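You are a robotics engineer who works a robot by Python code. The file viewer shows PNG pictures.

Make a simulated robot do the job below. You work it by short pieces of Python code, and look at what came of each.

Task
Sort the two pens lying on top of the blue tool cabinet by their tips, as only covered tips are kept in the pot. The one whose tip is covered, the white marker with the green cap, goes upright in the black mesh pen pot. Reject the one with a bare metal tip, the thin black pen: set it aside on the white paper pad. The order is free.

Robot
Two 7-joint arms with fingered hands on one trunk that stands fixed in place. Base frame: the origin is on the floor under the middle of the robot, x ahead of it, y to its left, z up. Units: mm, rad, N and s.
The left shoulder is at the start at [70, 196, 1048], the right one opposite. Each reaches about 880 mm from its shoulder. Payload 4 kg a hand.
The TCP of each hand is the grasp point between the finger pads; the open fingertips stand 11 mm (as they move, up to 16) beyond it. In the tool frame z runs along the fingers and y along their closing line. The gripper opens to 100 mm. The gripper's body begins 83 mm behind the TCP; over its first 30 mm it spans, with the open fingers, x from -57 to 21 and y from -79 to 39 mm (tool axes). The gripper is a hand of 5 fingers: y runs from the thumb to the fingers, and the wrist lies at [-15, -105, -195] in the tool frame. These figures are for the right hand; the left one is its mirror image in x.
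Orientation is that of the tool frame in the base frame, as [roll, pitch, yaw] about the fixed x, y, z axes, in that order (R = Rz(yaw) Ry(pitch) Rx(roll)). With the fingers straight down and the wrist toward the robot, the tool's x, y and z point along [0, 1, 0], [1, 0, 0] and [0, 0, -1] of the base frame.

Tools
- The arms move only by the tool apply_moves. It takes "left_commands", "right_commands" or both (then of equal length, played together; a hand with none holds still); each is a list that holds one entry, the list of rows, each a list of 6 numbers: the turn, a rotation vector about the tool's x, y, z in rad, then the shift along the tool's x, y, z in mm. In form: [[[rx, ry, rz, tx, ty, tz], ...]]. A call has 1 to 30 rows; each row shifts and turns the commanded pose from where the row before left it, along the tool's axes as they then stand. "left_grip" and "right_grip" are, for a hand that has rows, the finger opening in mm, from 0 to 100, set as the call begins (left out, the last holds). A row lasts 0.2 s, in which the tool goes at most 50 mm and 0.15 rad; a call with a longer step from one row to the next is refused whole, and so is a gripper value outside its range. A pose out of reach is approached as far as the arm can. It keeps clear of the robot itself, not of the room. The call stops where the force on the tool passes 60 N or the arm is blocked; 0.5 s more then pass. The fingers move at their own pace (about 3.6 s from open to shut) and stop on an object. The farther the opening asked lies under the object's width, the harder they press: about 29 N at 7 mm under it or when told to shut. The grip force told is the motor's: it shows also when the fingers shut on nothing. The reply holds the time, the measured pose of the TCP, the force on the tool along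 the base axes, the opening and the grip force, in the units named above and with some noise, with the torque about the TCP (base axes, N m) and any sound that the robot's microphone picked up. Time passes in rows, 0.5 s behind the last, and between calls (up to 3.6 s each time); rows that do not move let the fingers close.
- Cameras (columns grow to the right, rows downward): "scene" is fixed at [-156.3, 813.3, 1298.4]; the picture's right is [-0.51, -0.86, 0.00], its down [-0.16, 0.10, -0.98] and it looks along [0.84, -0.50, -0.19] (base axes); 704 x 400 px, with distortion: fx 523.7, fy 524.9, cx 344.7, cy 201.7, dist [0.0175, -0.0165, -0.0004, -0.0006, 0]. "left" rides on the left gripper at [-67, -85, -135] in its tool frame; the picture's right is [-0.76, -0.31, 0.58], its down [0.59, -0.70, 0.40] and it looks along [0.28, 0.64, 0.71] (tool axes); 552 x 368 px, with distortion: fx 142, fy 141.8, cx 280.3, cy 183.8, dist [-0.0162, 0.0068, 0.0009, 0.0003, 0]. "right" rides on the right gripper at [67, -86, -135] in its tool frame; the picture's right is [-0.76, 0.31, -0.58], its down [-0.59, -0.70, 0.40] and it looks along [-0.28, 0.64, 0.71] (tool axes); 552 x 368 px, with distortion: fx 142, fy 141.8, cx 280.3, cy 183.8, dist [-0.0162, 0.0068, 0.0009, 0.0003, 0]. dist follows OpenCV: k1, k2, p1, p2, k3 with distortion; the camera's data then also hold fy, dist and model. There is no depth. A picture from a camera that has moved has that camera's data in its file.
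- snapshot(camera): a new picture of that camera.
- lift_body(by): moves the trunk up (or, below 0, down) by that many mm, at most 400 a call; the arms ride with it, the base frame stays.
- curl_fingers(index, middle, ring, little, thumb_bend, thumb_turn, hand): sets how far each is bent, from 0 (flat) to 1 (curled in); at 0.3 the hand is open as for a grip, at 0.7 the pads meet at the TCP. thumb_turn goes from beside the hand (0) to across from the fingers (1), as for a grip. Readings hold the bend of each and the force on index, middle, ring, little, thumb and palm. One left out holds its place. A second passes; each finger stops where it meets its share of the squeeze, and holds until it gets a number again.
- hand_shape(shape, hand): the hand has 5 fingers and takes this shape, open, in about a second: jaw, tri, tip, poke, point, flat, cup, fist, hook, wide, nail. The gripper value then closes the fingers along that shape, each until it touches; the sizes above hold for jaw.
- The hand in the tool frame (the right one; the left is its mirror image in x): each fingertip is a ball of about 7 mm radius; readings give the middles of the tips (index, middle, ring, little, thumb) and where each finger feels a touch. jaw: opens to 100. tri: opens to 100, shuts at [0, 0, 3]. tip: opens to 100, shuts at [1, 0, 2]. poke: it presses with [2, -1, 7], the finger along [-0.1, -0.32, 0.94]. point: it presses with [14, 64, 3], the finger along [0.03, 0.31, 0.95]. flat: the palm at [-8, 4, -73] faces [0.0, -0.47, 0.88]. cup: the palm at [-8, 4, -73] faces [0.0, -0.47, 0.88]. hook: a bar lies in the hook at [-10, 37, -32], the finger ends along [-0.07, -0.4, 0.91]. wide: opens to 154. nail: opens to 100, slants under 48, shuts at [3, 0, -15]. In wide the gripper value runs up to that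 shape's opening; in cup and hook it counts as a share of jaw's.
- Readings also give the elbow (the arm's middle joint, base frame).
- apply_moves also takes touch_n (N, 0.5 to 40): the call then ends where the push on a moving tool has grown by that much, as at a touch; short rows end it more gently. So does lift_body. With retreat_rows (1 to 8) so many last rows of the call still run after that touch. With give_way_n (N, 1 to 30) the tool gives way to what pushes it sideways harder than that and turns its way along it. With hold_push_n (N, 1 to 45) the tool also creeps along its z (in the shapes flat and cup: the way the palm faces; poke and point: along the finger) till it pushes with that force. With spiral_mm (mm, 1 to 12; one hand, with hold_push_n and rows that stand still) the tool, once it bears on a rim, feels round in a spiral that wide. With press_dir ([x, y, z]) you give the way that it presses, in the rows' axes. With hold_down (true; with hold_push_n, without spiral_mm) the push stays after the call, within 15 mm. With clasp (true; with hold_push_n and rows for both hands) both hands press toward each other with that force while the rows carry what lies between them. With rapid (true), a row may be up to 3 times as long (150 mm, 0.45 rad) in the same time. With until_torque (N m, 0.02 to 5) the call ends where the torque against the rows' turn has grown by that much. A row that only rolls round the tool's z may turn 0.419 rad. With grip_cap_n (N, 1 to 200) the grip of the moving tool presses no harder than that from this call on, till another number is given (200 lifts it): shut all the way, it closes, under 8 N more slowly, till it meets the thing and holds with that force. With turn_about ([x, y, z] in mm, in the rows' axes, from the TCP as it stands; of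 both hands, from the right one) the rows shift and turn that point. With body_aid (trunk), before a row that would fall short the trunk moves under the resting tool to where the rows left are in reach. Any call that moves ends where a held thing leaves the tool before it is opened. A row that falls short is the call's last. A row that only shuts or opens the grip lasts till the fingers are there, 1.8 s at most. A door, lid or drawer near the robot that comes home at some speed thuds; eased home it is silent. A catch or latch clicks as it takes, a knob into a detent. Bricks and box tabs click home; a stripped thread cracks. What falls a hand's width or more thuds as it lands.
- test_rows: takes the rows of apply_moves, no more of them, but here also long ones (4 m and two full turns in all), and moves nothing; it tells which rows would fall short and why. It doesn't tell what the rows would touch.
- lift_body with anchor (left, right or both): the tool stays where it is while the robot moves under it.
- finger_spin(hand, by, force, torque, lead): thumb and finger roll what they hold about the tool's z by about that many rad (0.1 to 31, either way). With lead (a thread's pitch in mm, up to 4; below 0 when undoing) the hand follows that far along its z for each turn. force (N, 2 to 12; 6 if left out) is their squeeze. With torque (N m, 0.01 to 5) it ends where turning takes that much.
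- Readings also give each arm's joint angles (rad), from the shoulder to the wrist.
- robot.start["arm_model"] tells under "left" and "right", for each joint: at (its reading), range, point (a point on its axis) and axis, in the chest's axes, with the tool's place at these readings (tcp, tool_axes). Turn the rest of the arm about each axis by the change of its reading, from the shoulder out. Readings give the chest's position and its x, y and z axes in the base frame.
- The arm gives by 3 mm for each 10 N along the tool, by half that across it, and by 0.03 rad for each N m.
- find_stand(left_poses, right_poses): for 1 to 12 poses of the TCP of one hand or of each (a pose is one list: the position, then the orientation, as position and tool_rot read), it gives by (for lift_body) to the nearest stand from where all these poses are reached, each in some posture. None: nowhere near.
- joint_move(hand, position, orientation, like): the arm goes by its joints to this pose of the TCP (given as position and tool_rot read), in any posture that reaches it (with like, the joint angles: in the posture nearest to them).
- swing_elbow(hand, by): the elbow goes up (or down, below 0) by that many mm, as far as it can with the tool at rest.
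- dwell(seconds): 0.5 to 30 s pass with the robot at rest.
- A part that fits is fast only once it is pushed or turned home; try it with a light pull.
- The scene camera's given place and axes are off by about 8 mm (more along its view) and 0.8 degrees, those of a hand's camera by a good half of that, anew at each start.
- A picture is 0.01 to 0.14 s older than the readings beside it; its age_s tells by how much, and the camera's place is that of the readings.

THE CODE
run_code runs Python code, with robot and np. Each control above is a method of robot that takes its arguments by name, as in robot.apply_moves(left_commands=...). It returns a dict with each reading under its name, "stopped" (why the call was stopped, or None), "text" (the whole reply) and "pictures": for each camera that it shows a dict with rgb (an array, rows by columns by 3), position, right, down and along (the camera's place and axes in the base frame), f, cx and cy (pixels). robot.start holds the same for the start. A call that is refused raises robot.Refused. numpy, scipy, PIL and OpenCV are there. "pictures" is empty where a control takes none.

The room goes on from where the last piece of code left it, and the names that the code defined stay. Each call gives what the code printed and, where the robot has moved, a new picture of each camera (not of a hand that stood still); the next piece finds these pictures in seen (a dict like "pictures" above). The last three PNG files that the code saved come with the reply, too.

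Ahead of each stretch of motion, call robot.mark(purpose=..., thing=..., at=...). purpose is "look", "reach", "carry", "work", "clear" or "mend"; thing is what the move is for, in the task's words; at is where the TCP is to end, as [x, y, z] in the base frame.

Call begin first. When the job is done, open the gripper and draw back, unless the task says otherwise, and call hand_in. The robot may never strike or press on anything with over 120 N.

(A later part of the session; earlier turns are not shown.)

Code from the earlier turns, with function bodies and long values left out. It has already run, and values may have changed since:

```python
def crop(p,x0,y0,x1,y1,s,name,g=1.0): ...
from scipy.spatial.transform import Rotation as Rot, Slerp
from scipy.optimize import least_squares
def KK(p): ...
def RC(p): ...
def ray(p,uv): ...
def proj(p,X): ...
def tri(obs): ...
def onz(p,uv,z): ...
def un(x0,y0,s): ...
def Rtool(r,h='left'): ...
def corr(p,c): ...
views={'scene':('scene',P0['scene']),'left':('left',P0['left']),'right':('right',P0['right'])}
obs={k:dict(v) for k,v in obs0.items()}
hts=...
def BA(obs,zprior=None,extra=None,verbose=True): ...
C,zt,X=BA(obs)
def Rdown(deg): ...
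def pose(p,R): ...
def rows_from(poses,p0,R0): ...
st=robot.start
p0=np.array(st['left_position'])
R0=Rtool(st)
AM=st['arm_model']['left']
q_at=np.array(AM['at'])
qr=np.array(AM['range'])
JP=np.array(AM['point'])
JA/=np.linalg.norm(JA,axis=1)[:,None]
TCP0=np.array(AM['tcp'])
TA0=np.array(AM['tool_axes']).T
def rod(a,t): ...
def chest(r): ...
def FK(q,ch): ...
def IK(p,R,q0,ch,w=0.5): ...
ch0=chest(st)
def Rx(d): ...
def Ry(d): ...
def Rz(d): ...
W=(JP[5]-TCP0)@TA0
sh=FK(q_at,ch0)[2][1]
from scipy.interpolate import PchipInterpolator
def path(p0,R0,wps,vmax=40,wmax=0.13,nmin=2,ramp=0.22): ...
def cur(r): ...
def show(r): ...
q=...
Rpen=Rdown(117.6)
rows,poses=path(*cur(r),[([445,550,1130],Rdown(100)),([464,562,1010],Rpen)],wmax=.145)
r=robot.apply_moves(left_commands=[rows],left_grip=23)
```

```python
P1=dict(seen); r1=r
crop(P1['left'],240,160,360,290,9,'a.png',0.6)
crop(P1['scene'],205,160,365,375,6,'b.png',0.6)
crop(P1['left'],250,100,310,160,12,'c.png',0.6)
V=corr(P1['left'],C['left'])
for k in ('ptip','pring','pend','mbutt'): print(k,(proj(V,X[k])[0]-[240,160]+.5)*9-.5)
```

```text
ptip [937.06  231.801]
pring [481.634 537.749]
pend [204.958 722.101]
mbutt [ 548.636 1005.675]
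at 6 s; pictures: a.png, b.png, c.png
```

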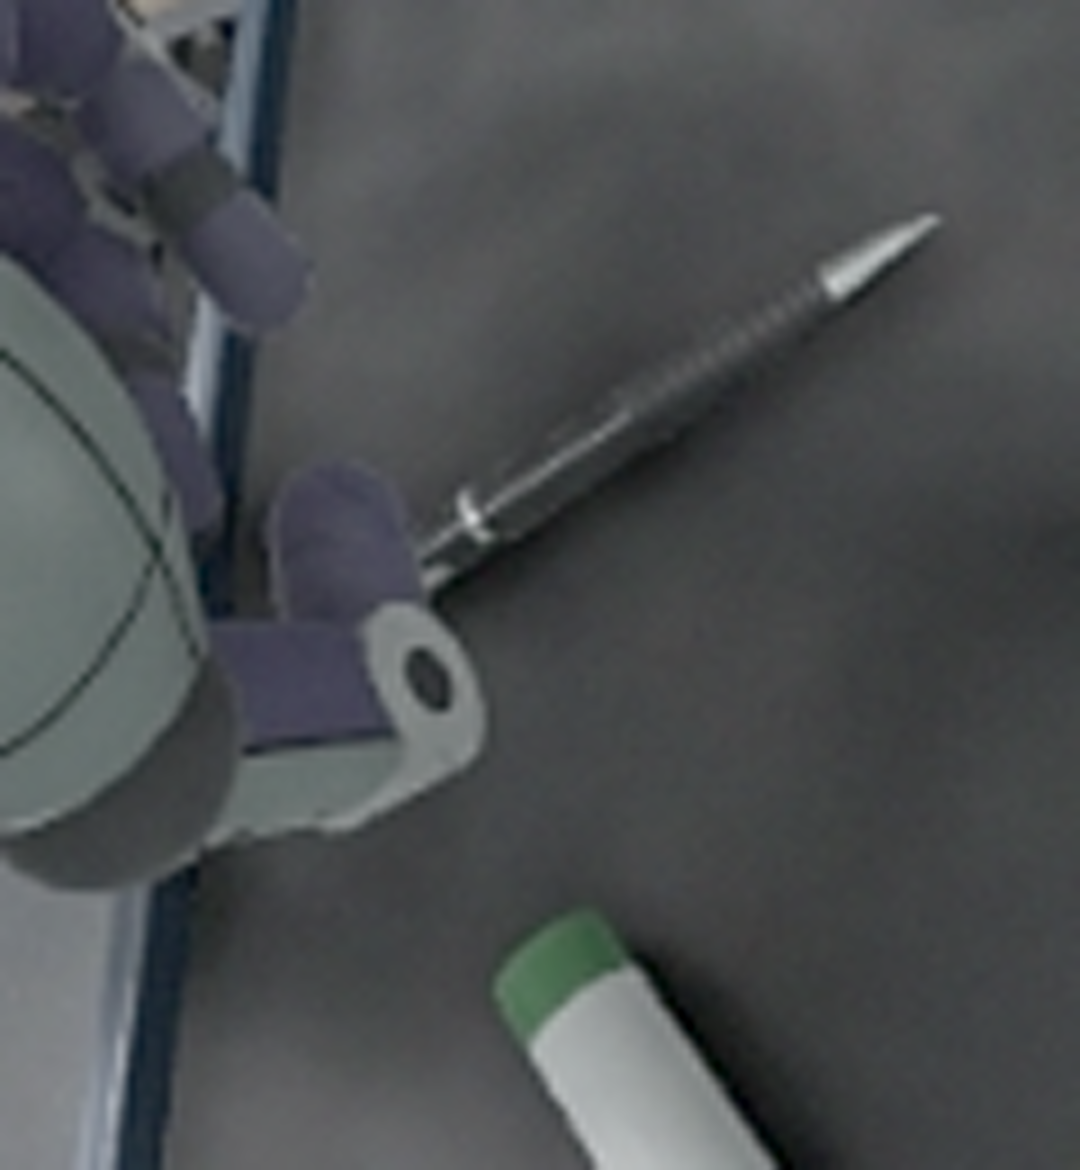

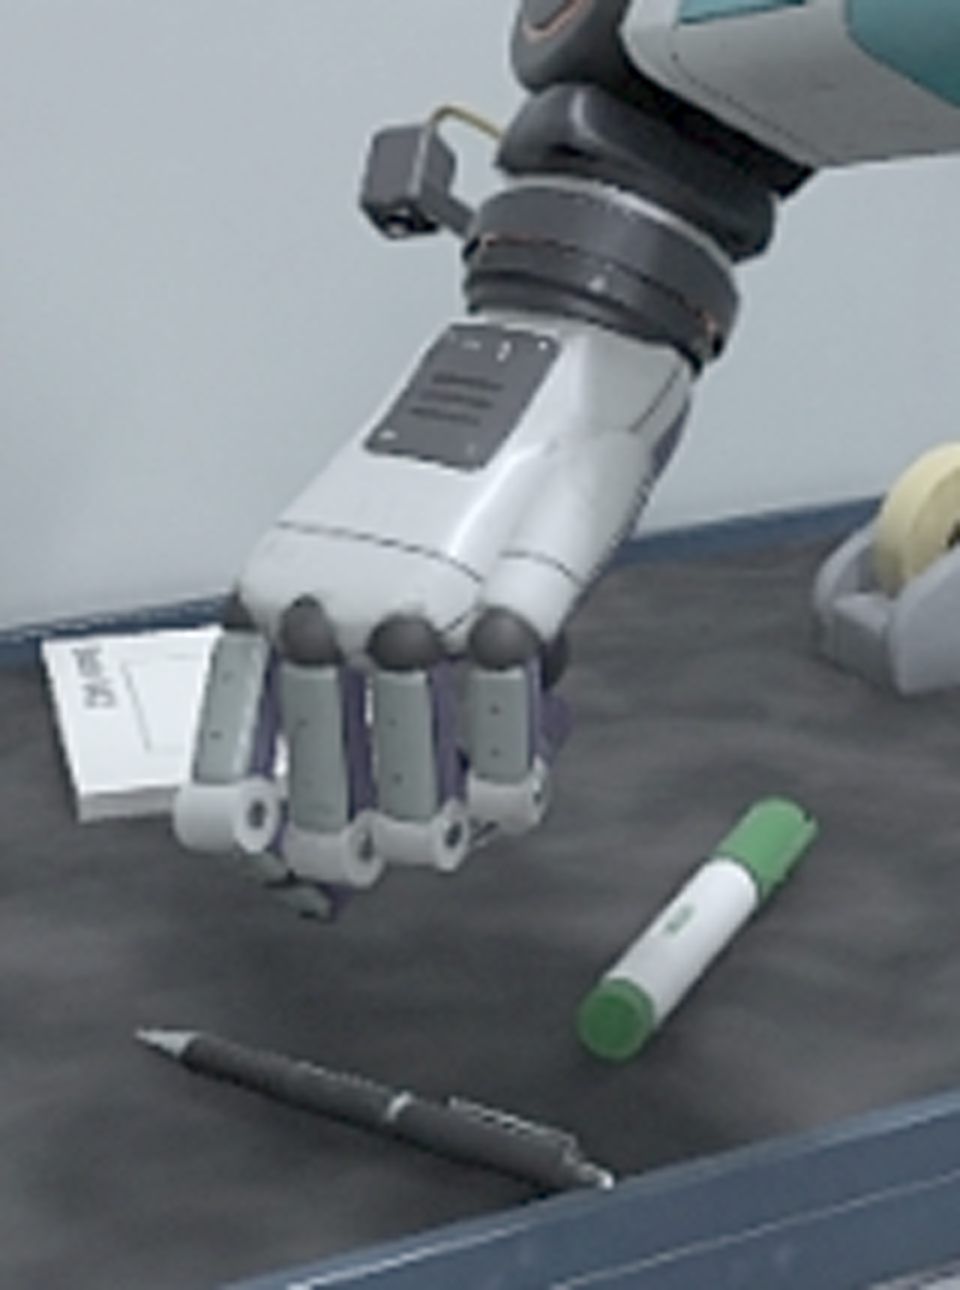

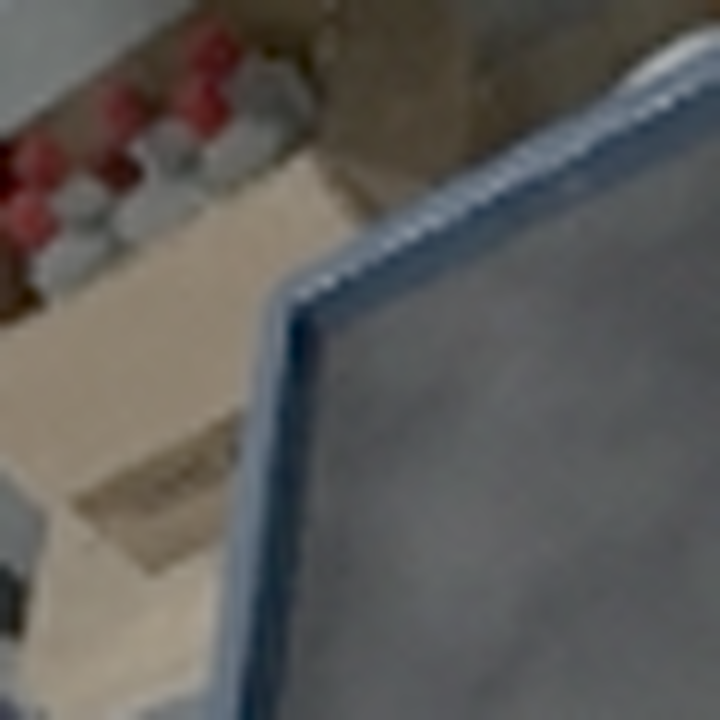

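```python
views['left1']=('left',P1['left'])
A=un(240,160,9);B=un(205,160,6);S10=un(215,280,10)
obs['ptip']['left1']=A(940,215); obs['ptip']['scene']=S10(125,521)
obs['pring']['left1']=A(472,518); obs['pring']['scene']=S10(568,655); hts['pring']=(6.5,1.5)
obs['pcone']=dict(scene=S10(220,546),left1=A(829,287)); hts['pcone']=(5.5,1)
obs['mbutt']['left1']=A(543,947); obs['mbutt']['scene']=S10(918,510)
p1,R1=cur(r1); tips1=np.array(r1['left_fingertips'])@R1.T+p1
def extra(C,zt,X,V):
    return np.r_[(proj(V['left1'],tips1[0])[0]-A(262,281))/1.0,(proj(V['left1'],tips1[4])[0]-A(335,525))/1.0,(proj(V['scene'],V['left1']['position'])[0]-B(398,224))/1.5]
C,zt,X=BA(obs,extra=extra)
V={v:corr(p,C[c]) for v,(c,p) in views.items()}
print(extra(C,zt,X,V))
for k in ('ptip','pcone','pring','pend','mbutt'):
    print(k,((X[k]-p1)@R1).round(1),{v:(proj(V[v],X[k])[0]-uv).round(1) for v,uv in obs[k].items()})
```

```text
cost 20.21878408925841 zt 959.1396539808708 2.0693111393930352
{'scene': array([  4.981,   4.188, -15.491,   0.   ,  -0.007,  -0.008]), 'left': array([ 2.935,  1.811, -3.537, -0.004,  0.004,  0.001]), 'right': array([-0.579, -1.427,  1.772, -0.003, -0.   ,  0.007])}
padA [835.3 534.7 967.5] [3.4 1.9 2.3]
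padB [813.3 429.7 967. ] [3.2 1.8 2.3]
padC [664.2 462.3 967.6] [2.3 1.4 2.2]
padD [688.7 566.  967. ] [2.4 1.4 2.2]
mcap [564.  400.6 969. ] [1.8 1.3 2.2]
mbnd [529.8 435.5 969.9] [2.6 2.1 2.6]
mbutt [470.9 501.2 967.9] [1.2 0.9 2. ]
ptip [532.6 600.2 964.3] [1.2 1.1 2.1]
pring [456.4 561.8 965.9] [2.3 1.7 2.3]
pend [404.1 534.4 965.2] [1.7 1.1 2.2]
potrim [ 522.   217.7 1055.6] [3.1 2.7 3.5]
cabFR [842.3 109.8 970.4] [4.  2.9 2.5]
cabNR [390.9 111.3 970.5] [1.9 2.2 2.4]
tape [663.6 299.6 959.3] [3.1 2.1 2.3]
cabFL [841.  790.2 970.4] [8.2 2.6 2.5]
pcone [516.  591.6 964.7] [1.2 1.  2.1]
[-0.077  0.303  0.491  0.041  0.294  2.474]
ptip [-79.9   2.   46. ] {'scene': array([-0.1, -0.2]), 'left': array([ 0.2, -0.2]), 'left1': array([-0.1,  0. ])}
pcone [-61.2   1.9  45.7] {'scene': array([-0.2, -0. ]), 'left1': array([-0. ,  0.2])}
pring [ 5.4  2.9 44.7] {'scene': array([0.3, 0.1]), 'left': array([0.5, 0.4]), 'left1': array([ 0.4, -0.3])}
pend [64.4  2.7 45.6] {'scene': array([0., 0.]), 'left': array([-0., -0.])}
mbutt [ 20.5 -57.6  42.7] {'scene': array([ 0.2, -0.2]), 'left': array([-0.1,  0.6]), 'left1': array([ 0.1, -0. ])}
at 6 s; pictures: none, as the robot has not moved
```

```python
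robot.mark(purpose='reach',thing='thin black pen',at=[463,564,960])
rows=[[0,0,0,-.5,.7,10],[0,0,0,-.5,.8,12],[0,0,0,-.5,.6,12],[0,0,0,0,0,10],[0,0,0,0,0,5],[0,0,0,0,0,3]]
r=robot.apply_moves(left_commands=[rows],touch_n=3); show(r)
P2=r['pictures']; print(P2.keys())
crop(P2['left'],230,150,360,290,8,'a.png',0.6)
crop(P2['scene'],205,260,365,380,8,'b.png',0.6)
```

```text
stopped: None
t: 8.5
left_position: [464.9, 564.5, 960.0]
left_tool_rot: [3.14, -0.005, -2.665]
left_wrist_force: [-0.2, 0.5, 0.3]
left_wrist_torque: [0.02, 0.02, 0.01]
left_grip_width: 22.9
left_finger_force: 0.1
left_shape: nail
left_bend: [0.72, 0.91, 0.94, 0.96, 0.48, 1.0]
left_finger forces: [0.0, 0.1, 0.0, 0.0, 0.0, 0.0]
left_fingertips: [[-3.3, 19.1, -14.1], [7.6, -11.7, -32.7], [23.9, -15.5, -41.2], [33.5, -16.4, -48.5], [-2.6, -19.3, -14.5]]
left_joint angles: [-0.284, 2.224, 0.18, 1.536, 1.653, -1.658, 2.187]
left_elbow: [187.9, 464.5, 1229.0]
left joints allow a turn about the tool's z of: [3.316, -1.396]
trunk travel left (down, up): [-248.0, 498.0]
chest position: [50.6, 1.1, 1051.7]
chest axes: [[0.986, 0.0, -0.1666], [0.0, 1.0, -0.0002], [0.1666, 0.0002, 0.986]]
tips base [[459.1, 583.0, 974.1], [463.7, 550.6, 992.7], [451.0, 539.8, 1001.3], [442.9, 534.6, 1008.6], [476.1, 548.6, 974.5]]
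dict_keys([])
Traceback (most recent call last):
  File "code9", line 6, in <module>
    crop(P2['left'],230,150,360,290,8,'a.png',0.6)
         ~~^^^^^^^^
KeyError: 'left'
at 9 s; pictures: scene, left
```

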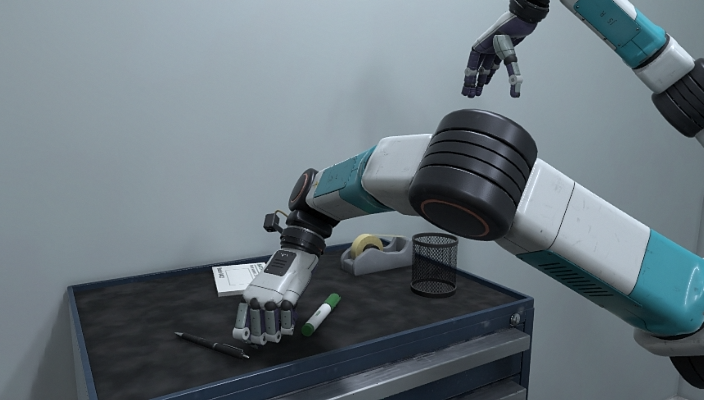

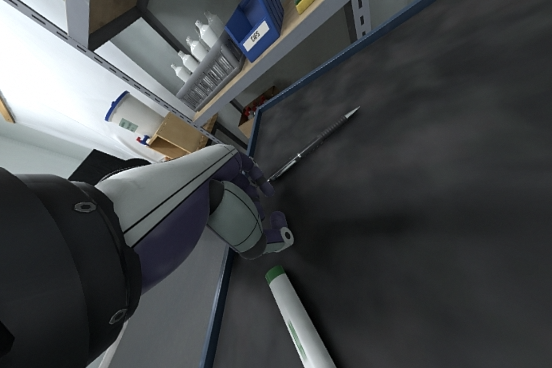

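```python
P2=dict(seen); r2=r
s=robot.snapshot(camera='scene'); print(s['text'][:300]); 
P2b=s['pictures']; s=robot.snapshot(camera='left'); P2b.update(s['pictures'])
crop(P2b['left'],235,95,375,290,7,'a.png',0.6)
crop(P2['scene'],160,280,350,380,8,'b.png',0.6)
crop(P2b['scene'],160,280,350,380,8,'c.png',0.6)
```

```text
taken
at 9 s; pictures: a.png, b.png, c.png
```

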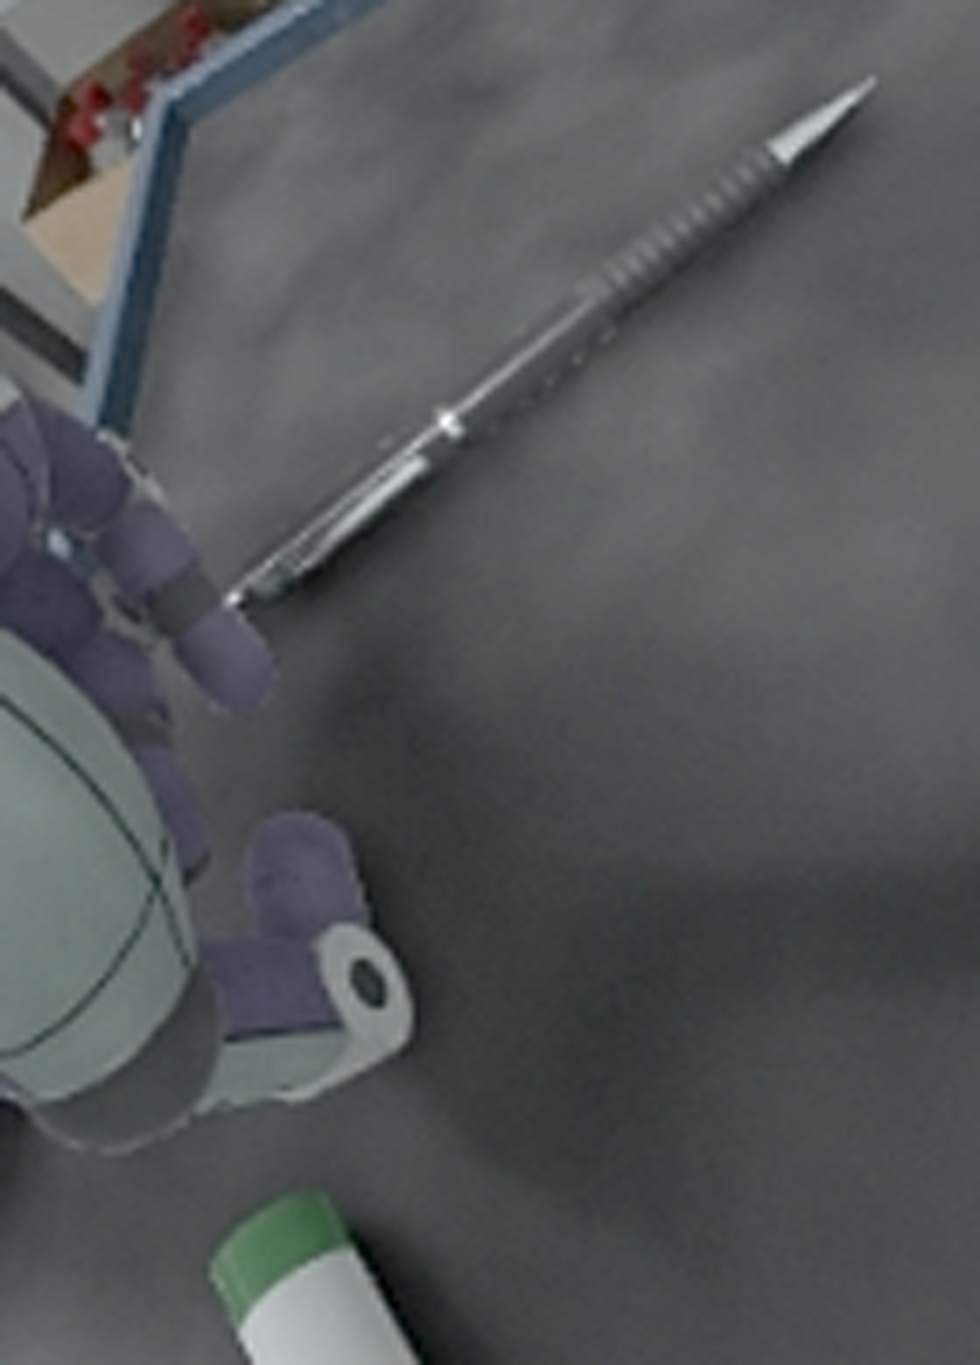

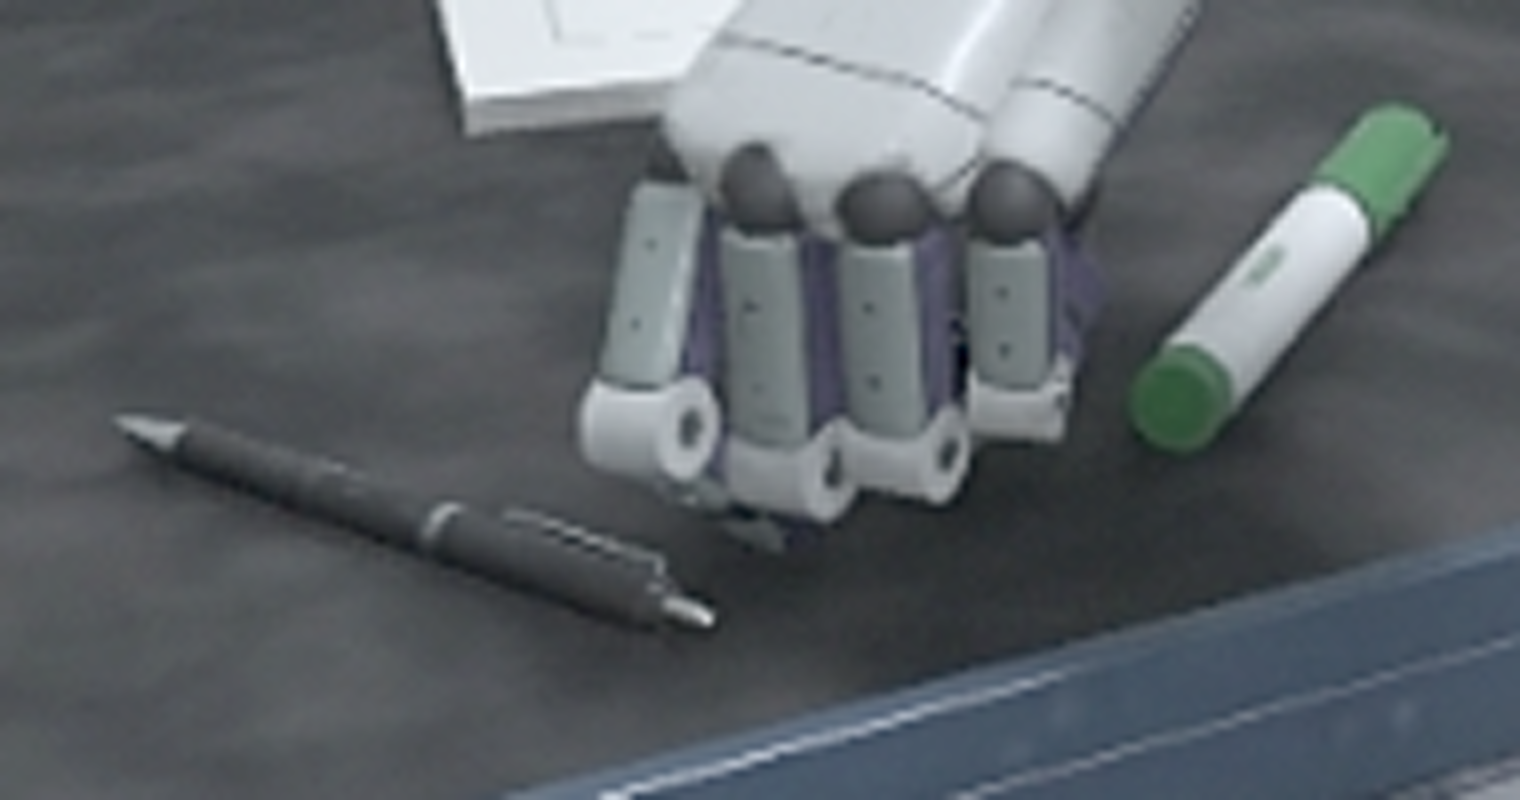

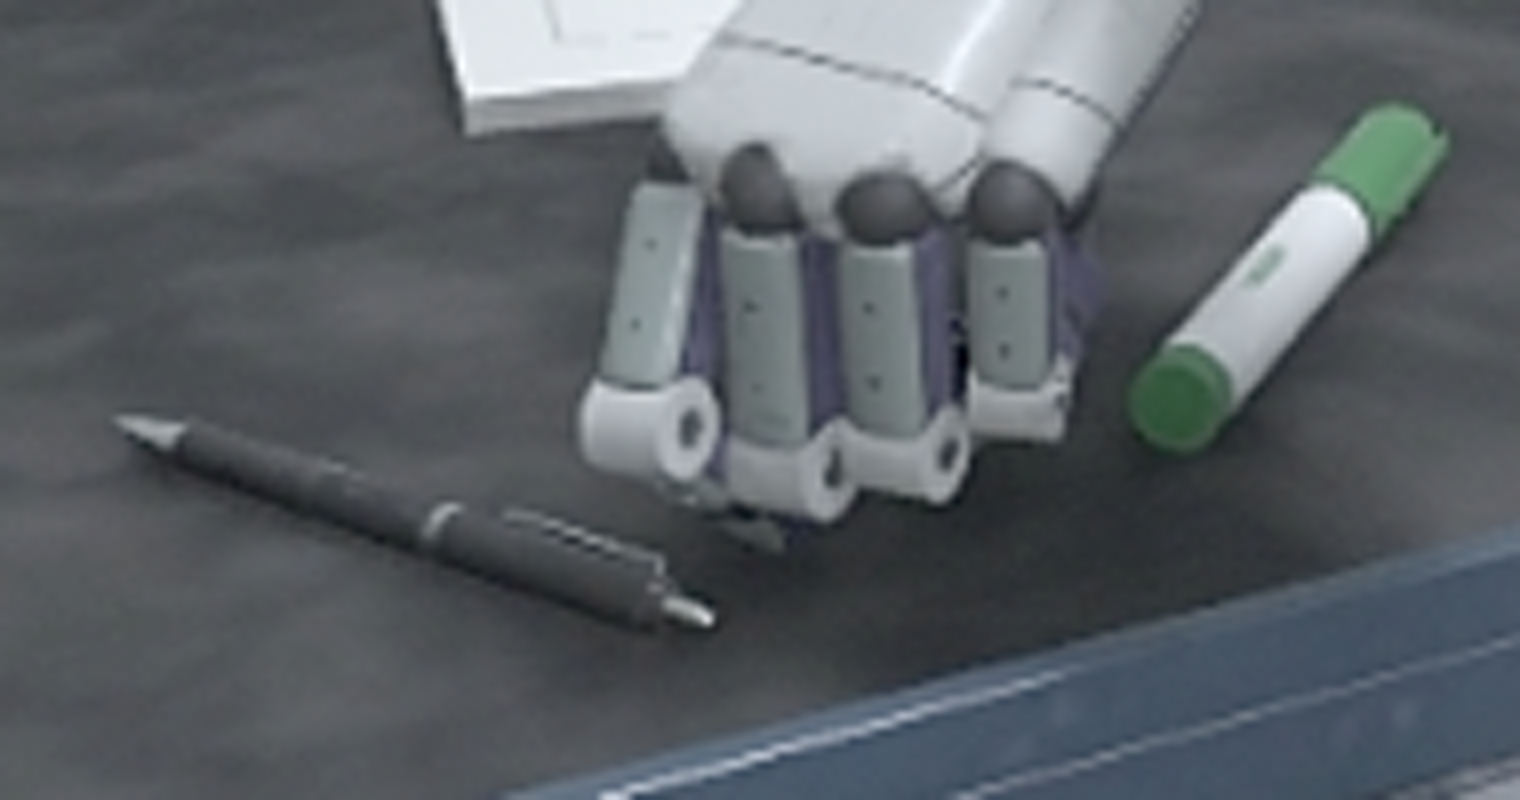

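```python
views['left2']=('left',P2b['left'])
A2=un(235,95,7);B2=un(160,280,8)
obs['qtip']=dict(left2=A2(876,77),scene=B2(114,421));hts['qtip']=(5.5,.7)
obs['qcone']=dict(left2=A2(779,155),scene=B2(178,438));hts['qcone']=(5.5,1)
obs['qring']=dict(left2=A2(449,424),scene=B2(441,530));hts['qring']=(6.5,1.5)
obs['qend']=dict(left2=A2(228,603),scene=B2(712,618));hts['qend']=(6,1)
obs['mbutt']['left2']=A2(262,1226)
C,zt,X=BA(obs,extra=extra)
V={v:corr(p,C[c]) for v,(c,p) in views.items()}
p2,R2=cur(r2)
for k in ('qtip','qcone','qring','qend','mbutt'):
    print(k,((X[k]-p2)@R2).round(1),{v:(proj(V[v],X[k])[0]-uv).round(1) for v,uv in obs[k].items()})
d=X['qtip']-X['qend']; ang=np.degrees(np.arctan2(d[1],d[0])); c=(X['qtip']+X['qend'])/2; print(ang,np.linalg.norm(d),c)
Rpen=Rdown(ang+90)
g=c+Rpen[:,0]*5
rows,poses=path(p2,R2,[([p2[0],p2[1]+3,984],R2),([g[0],g[1],986],Rpen)],vmax=22)
print(len(rows),robot.test_rows(left_commands=[rows])['text']); print([p.round() for p,_ in poses])
print(robot.test_rows(left_commands=[rows+[[0,0,0,0,0,36]]])['text'])
```

```text
cost 33.02999386103647 zt 960.6377789408255 1.6099556857215518
{'scene': array([  3.364,   3.196, -13.27 ,   0.   ,  -0.006,  -0.007]), 'left': array([ 3.107,  2.192, -2.873, -0.002,  0.002, -0.   ]), 'right': array([-0.958, -2.076,  1.878, -0.003, -0.   ,  0.008])}
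padA [835.  534.8 969. ] [3.2 1.8 1.8]
padB [813.2 430.1 968.6] [3.  1.8 1.8]
padC [664.4 462.7 969.1] [2.2 1.4 1.8]
padD [688.9 566.2 968.6] [2.3 1.4 1.8]
mcap [564.5 401.3 970.5] [1.8 1.2 1.8]
mbnd [530.3 436.1 971.3] [2.5 2.  2.2]
mbutt [471.1 501.9 969.6] [1.1 0.8 1.6]
ptip [532.5 600.1 965.9] [1.2 1.  1.7]
pring [457.1 561.8 967.4] [2.2 1.7 2. ]
pend [405.  534.8 966.7] [1.7 1.1 1.8]
potrim [ 522.5  218.7 1056.7] [3.1 2.6 3.3]
cabFR [842.1 111.  971.7] [3.8 2.7 2.1]
cabNR [391.8 112.7 971.8] [1.9 1.8 2.1]
tape [663.8 300.5 960.8] [3.  2.  1.9]
cabFL [842.  789.5 971.8] [7.7 2.4 2.2]
pcone [516.1 591.4 966.3] [1.2 1.  1.7]
qtip [569.7 667.9 966.1] [1.4 1.3 1.6]
qcone [554.5 659.9 966.6] [1.3 1.2 1.6]
qring [495.  629.5 966.7] [1.2 1.1 1.6]
qend [445.8 602.2 966.1] [1.3 1.6 1.6]
qtip [-140.5   43.8   -6.7] {'left2': array([-0. ,  0.2]), 'scene': array([-0.2, -0.2])}
qcone [-123.3   43.6   -7.1] {'left2': array([0. , 0.1]), 'scene': array([-0. ,  0.1])}
qring [-56.5  43.9  -6.9] {'left2': array([ 0. , -0.4]), 'scene': array([0.4, 0.1])}
qend [-0.3 42.3 -6. ] {'left2': array([-0.4,  1.6]), 'scene': array([-1.9, -0.3])}
mbutt [ 23.2 -58.4  -9.6] {'scene': array([ 0.2, -0.2]), 'left': array([-0.2,  0.7]), 'left1': array([-0.3, -0.5]), 'left2': array([0.4, 0.4])}
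27.949307502996025 140.19485466352157 [507.741 635.041 966.097]
8 every row is in reach
left fingertips at the last pose, as now bent (base frame): [[496.0, 650.0, 1000.0], [500.0, 618.0, 1018.0], [488.0, 607.0, 1027.0], [480.0, 602.0, 1035.0], [513.0, 616.0, 1001.0]]
[array([465., 565., 966.]), array([465., 566., 981.]), array([466., 570., 985.]), array([470., 579., 985.]), array([478., 592., 986.]), array([489., 609., 986.]), array([499., 626., 986.]), array([503., 633., 986.])]
every row is in reach
left fingertips at the last pose, as now bent (base frame): [[496.0, 650.0, 964.0], [501.0, 618.0, 982.0], [488.0, 607.0, 991.0], [480.0, 602.0, 999.0], [513.0, 616.0, 965.0]]
at 9 s; pictures: scene
```

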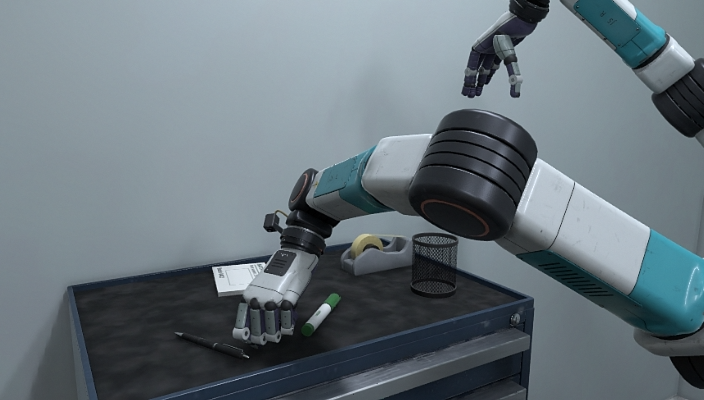

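```python
del obs['qend']['left2']
g=p2+R2@np.array([-64,43.8,0]); print(g)
robot.mark(purpose='mend',thing='thin black pen',at=[float(g[0]),float(g[1]),967])
rows,poses=path(p2,R2,[(p2+R2@[-4,3,-19],R2),(p2+R2@[-32,22,-26],R2),(p2+R2@[-61,42,-20],R2),(p2+R2@[-64,43.8,-7],R2)],vmax=20)
r=robot.apply_moves(left_commands=[rows]); show(r)
p,R=cur(r)
for k in ('qtip','qcone','qring'): print(k,((X[k]-p)@R).round(1))
def snap(*cs):
    o={}
    for c in cs: o.update(robot.snapshot(camera=c)['pictures'])
    return o
P3=snap('scene','left'); r3=r
crop(P3['left'],235,150,375,290,7,'a.png',0.6)
crop(P3['scene'],150,270,340,380,8,'b.png',0.6)
```

```text
[501.674 632.779 959.75 ]
stopped: None
t: 10.5
left_position: [498.7, 633.2, 967.1]
left_tool_rot: [3.14, -0.005, -2.665]
left_wrist_force: [0.0, -0.5, -0.4]
left_wrist_torque: [-0.01, 0.02, 0.01]
left_grip_width: 22.9
left_finger_force: 0.1
left_shape: nail
left_bend: [0.72, 0.91, 0.94, 0.96, 0.48, 1.0]
left_finger forces: [0.0, 0.1, 0.1, 0.0, 0.0, 0.1]
left_fingertips: [[-3.3, 19.1, -14.1], [7.6, -11.7, -32.7], [23.9, -15.5, -41.2], [33.5, -16.4, -48.5], [-2.6, -19.3, -14.5]]
left_joint angles: [-0.487, 2.26, 0.244, 1.162, 1.67, -1.588, 1.937]
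left_elbow: [230.6, 455.6, 1207.1]
left joints allow a turn about the tool's z of: [2.967, -0.698]
trunk travel left (down, up): [-248.0, 498.0]
chest position: [50.6, 1.0, 1051.7]
chest axes: [[0.986, 0.0, -0.1666], [0.0, 1.0, -0.0002], [0.1666, 0.0002, 0.986]]
tips base [[492.9, 651.7, 981.2], [497.5, 619.3, 999.8], [484.8, 608.5, 1008.4], [476.7, 603.3, 1015.7], [509.9, 617.3, 981.6]]
qtip [-79.   -1.7   0.6]
qcone [-61.8  -1.9   0.2]
qring [ 5.  -1.6  0.4]
at 11 s; pictures: scene, left, a.png, b.png
```

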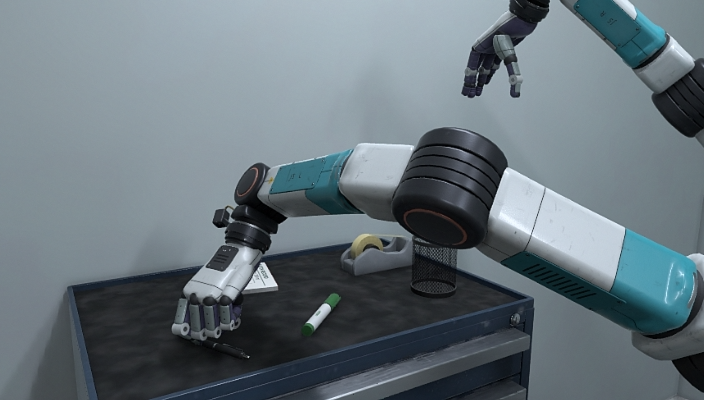

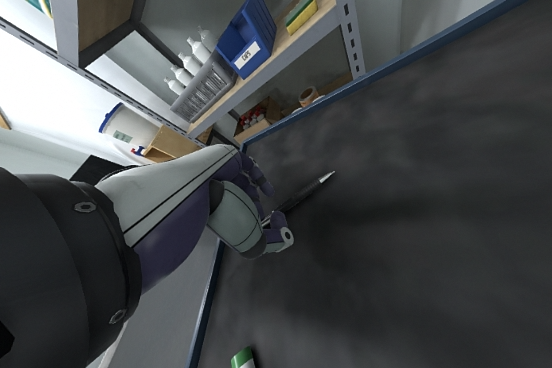

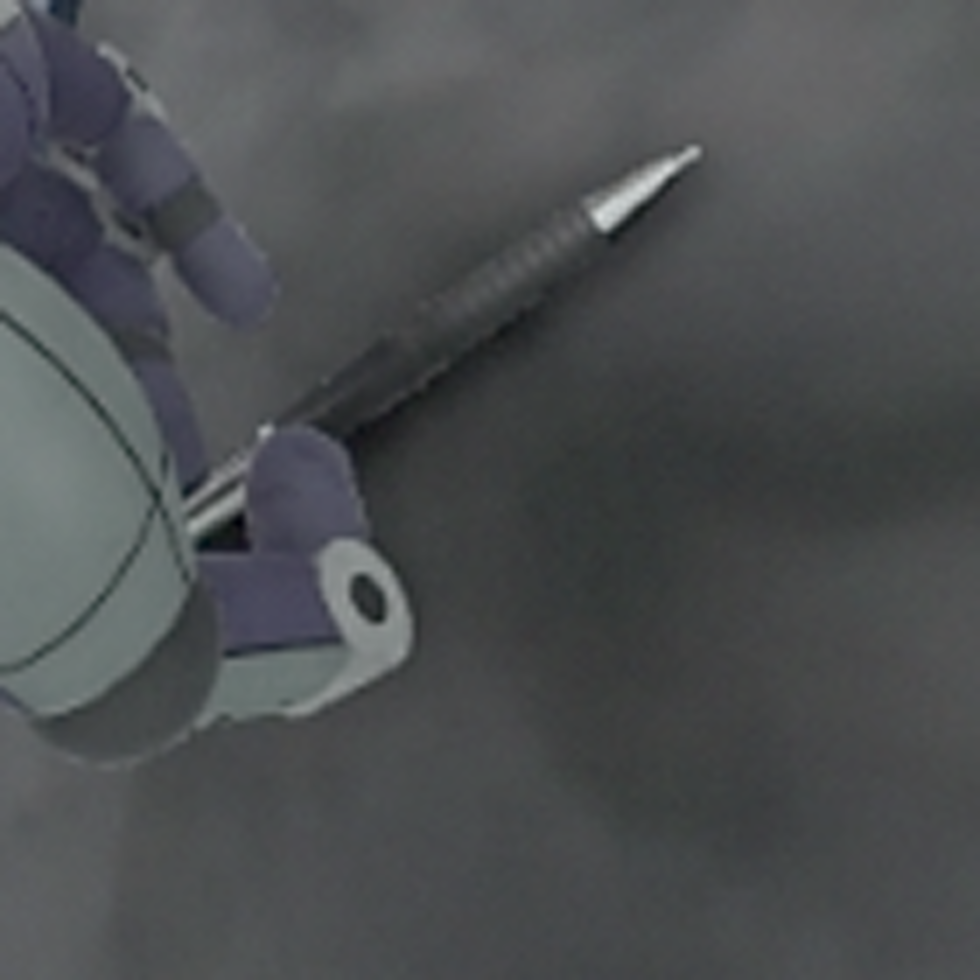

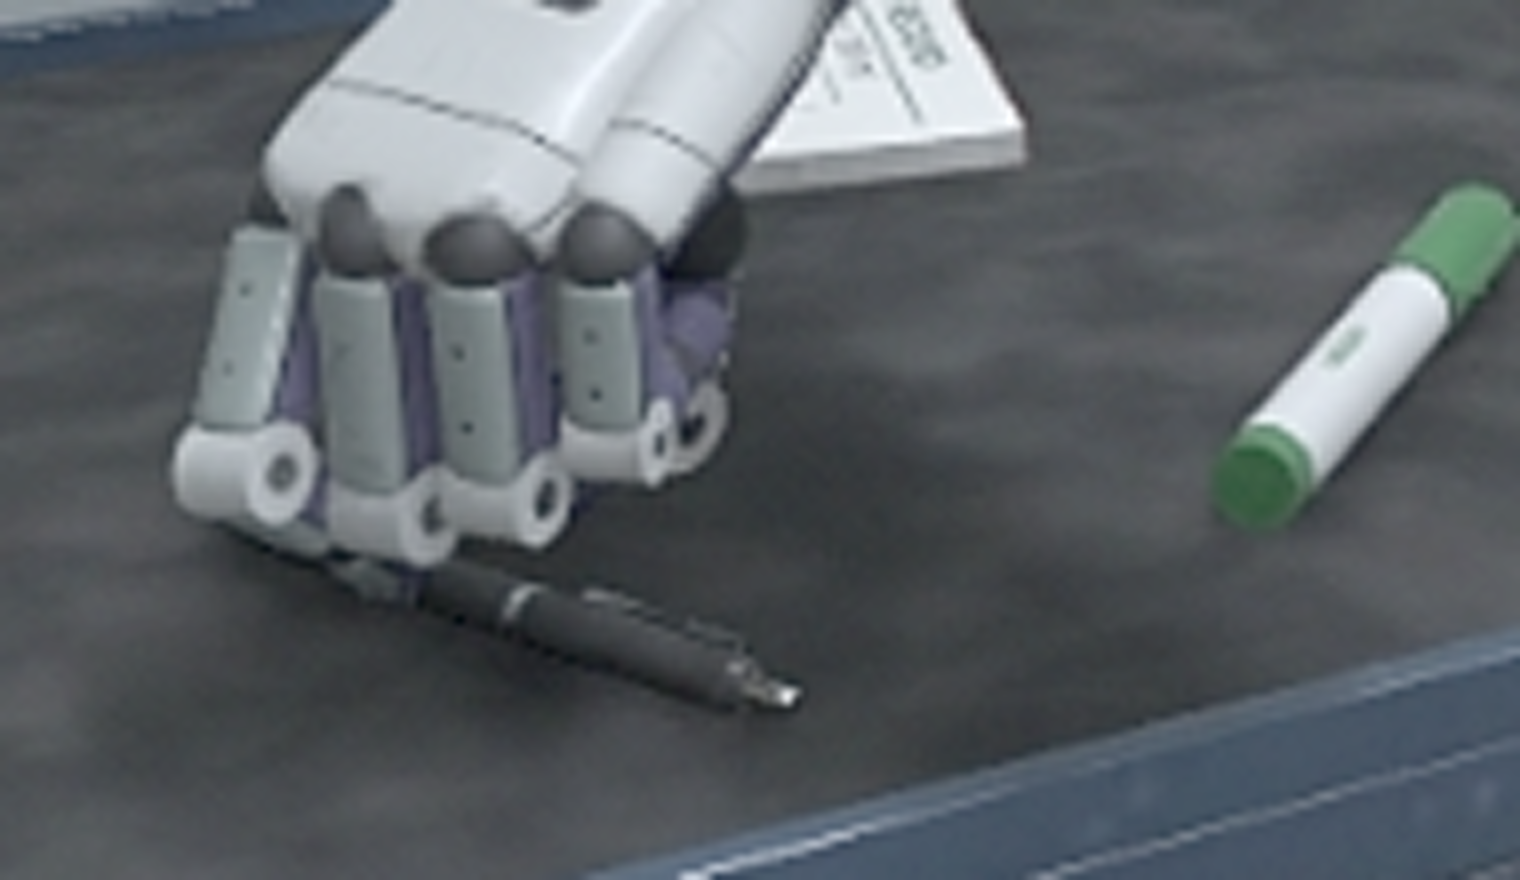

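```python
robot.mark(purpose='reach',thing='thin black pen',at=[501,633,953])
rows=[[0,0,0,-.8,-.6,5],[0,0,0,-.7,-.6,4]]+[[0,0,0,0,0,2]]*6
r=robot.apply_moves(left_commands=[rows],touch_n=3); show(r)
p,R=cur(r)
for k in ('qtip','qcone','qring'): print(k,((X[k]-p)@R).round(1))
P4=snap('scene','left'); r4=r
crop(P4['left'],235,150,375,290,7,'a.png',0.6)
crop(P4['scene'],150,270,340,380,8,'b.png',0.6)
```

```text
stopped: stopped in row 6 (left hand): the force on the tool changed by as much as was asked; the commanded pose now lies on the row's line, as far along as the tool got
t: 12.3
left_position: [502.4, 631.5, 955.0]
left_tool_rot: [3.139, -0.003, -2.662]
left_wrist_force: [-0.2, -0.4, 0.9]
left_wrist_torque: [-0.01, -0.02, 0.01]
left_grip_width: 23.3
left_finger_force: 0.0
left_shape: nail
left_bend: [0.72, 0.91, 0.94, 0.96, 0.48, 1.0]
left_finger forces: [1.6, 0.0, 0.0, 0.0, 0.1, 0.0]
left_fingertips: [[-3.3, 19.1, -14.1], [7.6, -11.7, -32.7], [23.9, -15.5, -41.2], [33.5, -16.4, -48.5], [-3.2, -17.9, -14.7]]
left_touch: [[-6.1, 17.9, -5.4], -, -, -, -]
left_joint angles: [-0.515, 2.257, 0.25, 1.168, 1.669, -1.569, 1.957]
left_elbow: [233.0, 457.0, 1204.7]
left joints allow a turn about the tool's z of: [2.967, -0.698]
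trunk travel left (down, up): [-249.0, 498.0]
chest position: [50.5, 1.0, 1051.7]
chest axes: [[0.986, 0.0, -0.1665], [0.0, 1.0, -0.0001], [0.1665, 0.0001, 0.986]]
stopped in row 6 (left hand): the force on the tool changed by as much as was asked; the commanded pose now lies on the row's line, as far along as the tool got
tips base [[496.6, 650.0, 969.1], [501.2, 617.6, 987.7], [488.5, 606.7, 996.2], [480.4, 601.4, 1003.6], [513.6, 617.1, 969.6]]
qtip [-76.4   1.3 -11.3]
qcone [-59.3   1.1 -11.7]
qring [  7.5   1.6 -11.7]
at 12 s; pictures: scene, left, a.png, b.png
```

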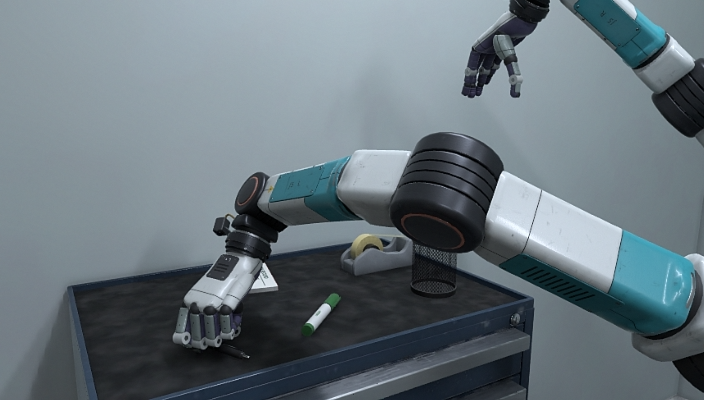

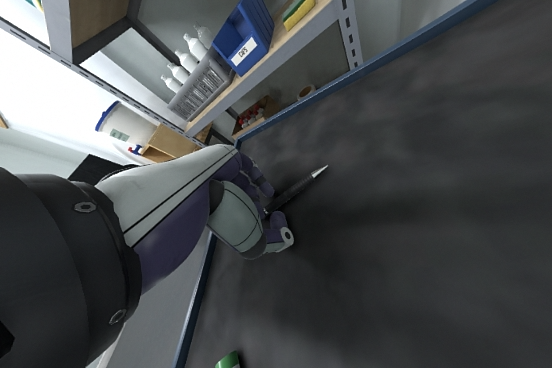

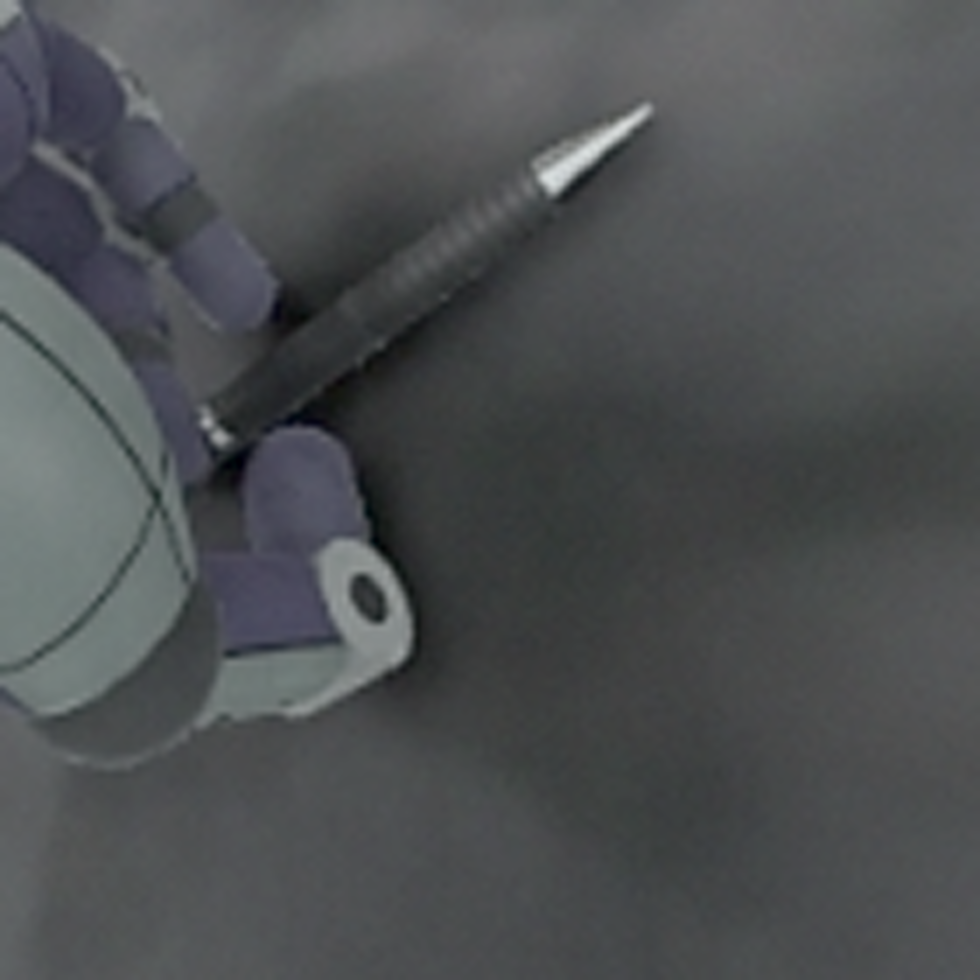

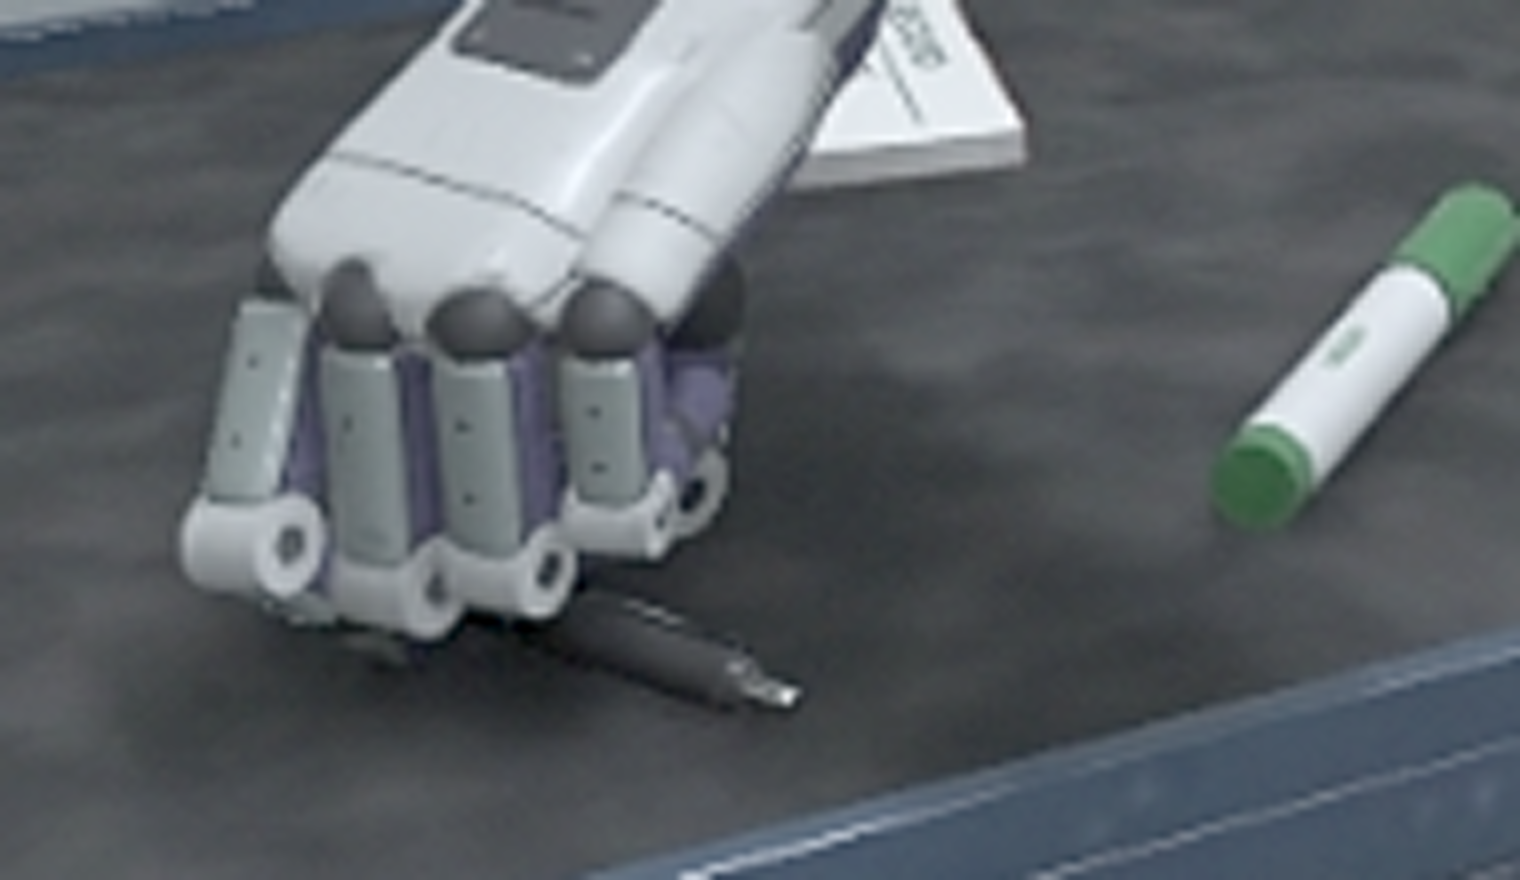

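```python
Z=[0,0,0,0,0,0]
r=robot.apply_moves(left_commands=[[Z]*5],left_grip=0,grip_cap_n=5,hold_push_n=3); show(r)
P5=snap('scene','left'); r5=r
crop(P5['left'],235,150,375,290,7,'a.png',0.6)
crop(P5['scene'],150,270,340,380,8,'b.png',0.6)
```

```text
stopped: None
t: 15.1
left_position: [502.7, 631.7, 952.6]
left_tool_rot: [3.14, -0.002, -2.664]
left_wrist_force: [0.3, -1.0, 3.0]
left_mean force: [0.2, -0.69, 3.03]
left_wrist_torque: [0.02, -0.01, -0.01]
left_grip_width: 2.3
left_finger_force: 4.9
left_shape: nail
left_bend: [0.77, 1.0, 1.0, 1.0, 0.47, 1.0]
left_finger forces: [5.7, 0.0, 0.0, 0.1, 6.9, 0.0]
left_fingertips: [[-4.9, 8.3, -15.7], [8.0, -16.0, -45.6], [22.0, -18.9, -52.9], [31.9, -17.3, -60.0], [-3.6, -9.8, -15.3]]
left_touch: [[-4.2, 4.2, -14.0], -, -, -, [-3.4, -6.3, -12.6]]
left_joint angles: [-0.515, 2.255, 0.25, 1.169, 1.669, -1.566, 1.958]
left_elbow: [233.0, 457.0, 1204.7]
left joints allow a turn about the tool's z of: [2.967, -0.698]
trunk travel left (down, up): [-249.0, 498.0]
chest position: [50.4, 0.7, 1051.7]
chest axes: [[0.9861, 0.0001, -0.1664], [0.0, 1.0, 0.0002], [0.1664, -0.0002, 0.9861]]
tips base [[503.3, 641.3, 968.3], [503.1, 613.8, 998.2], [492.0, 604.8, 1005.5], [482.5, 601.6, 1012.6], [510.4, 624.6, 967.9]]
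at 15 s; pictures: scene, left, a.png, b.png
```

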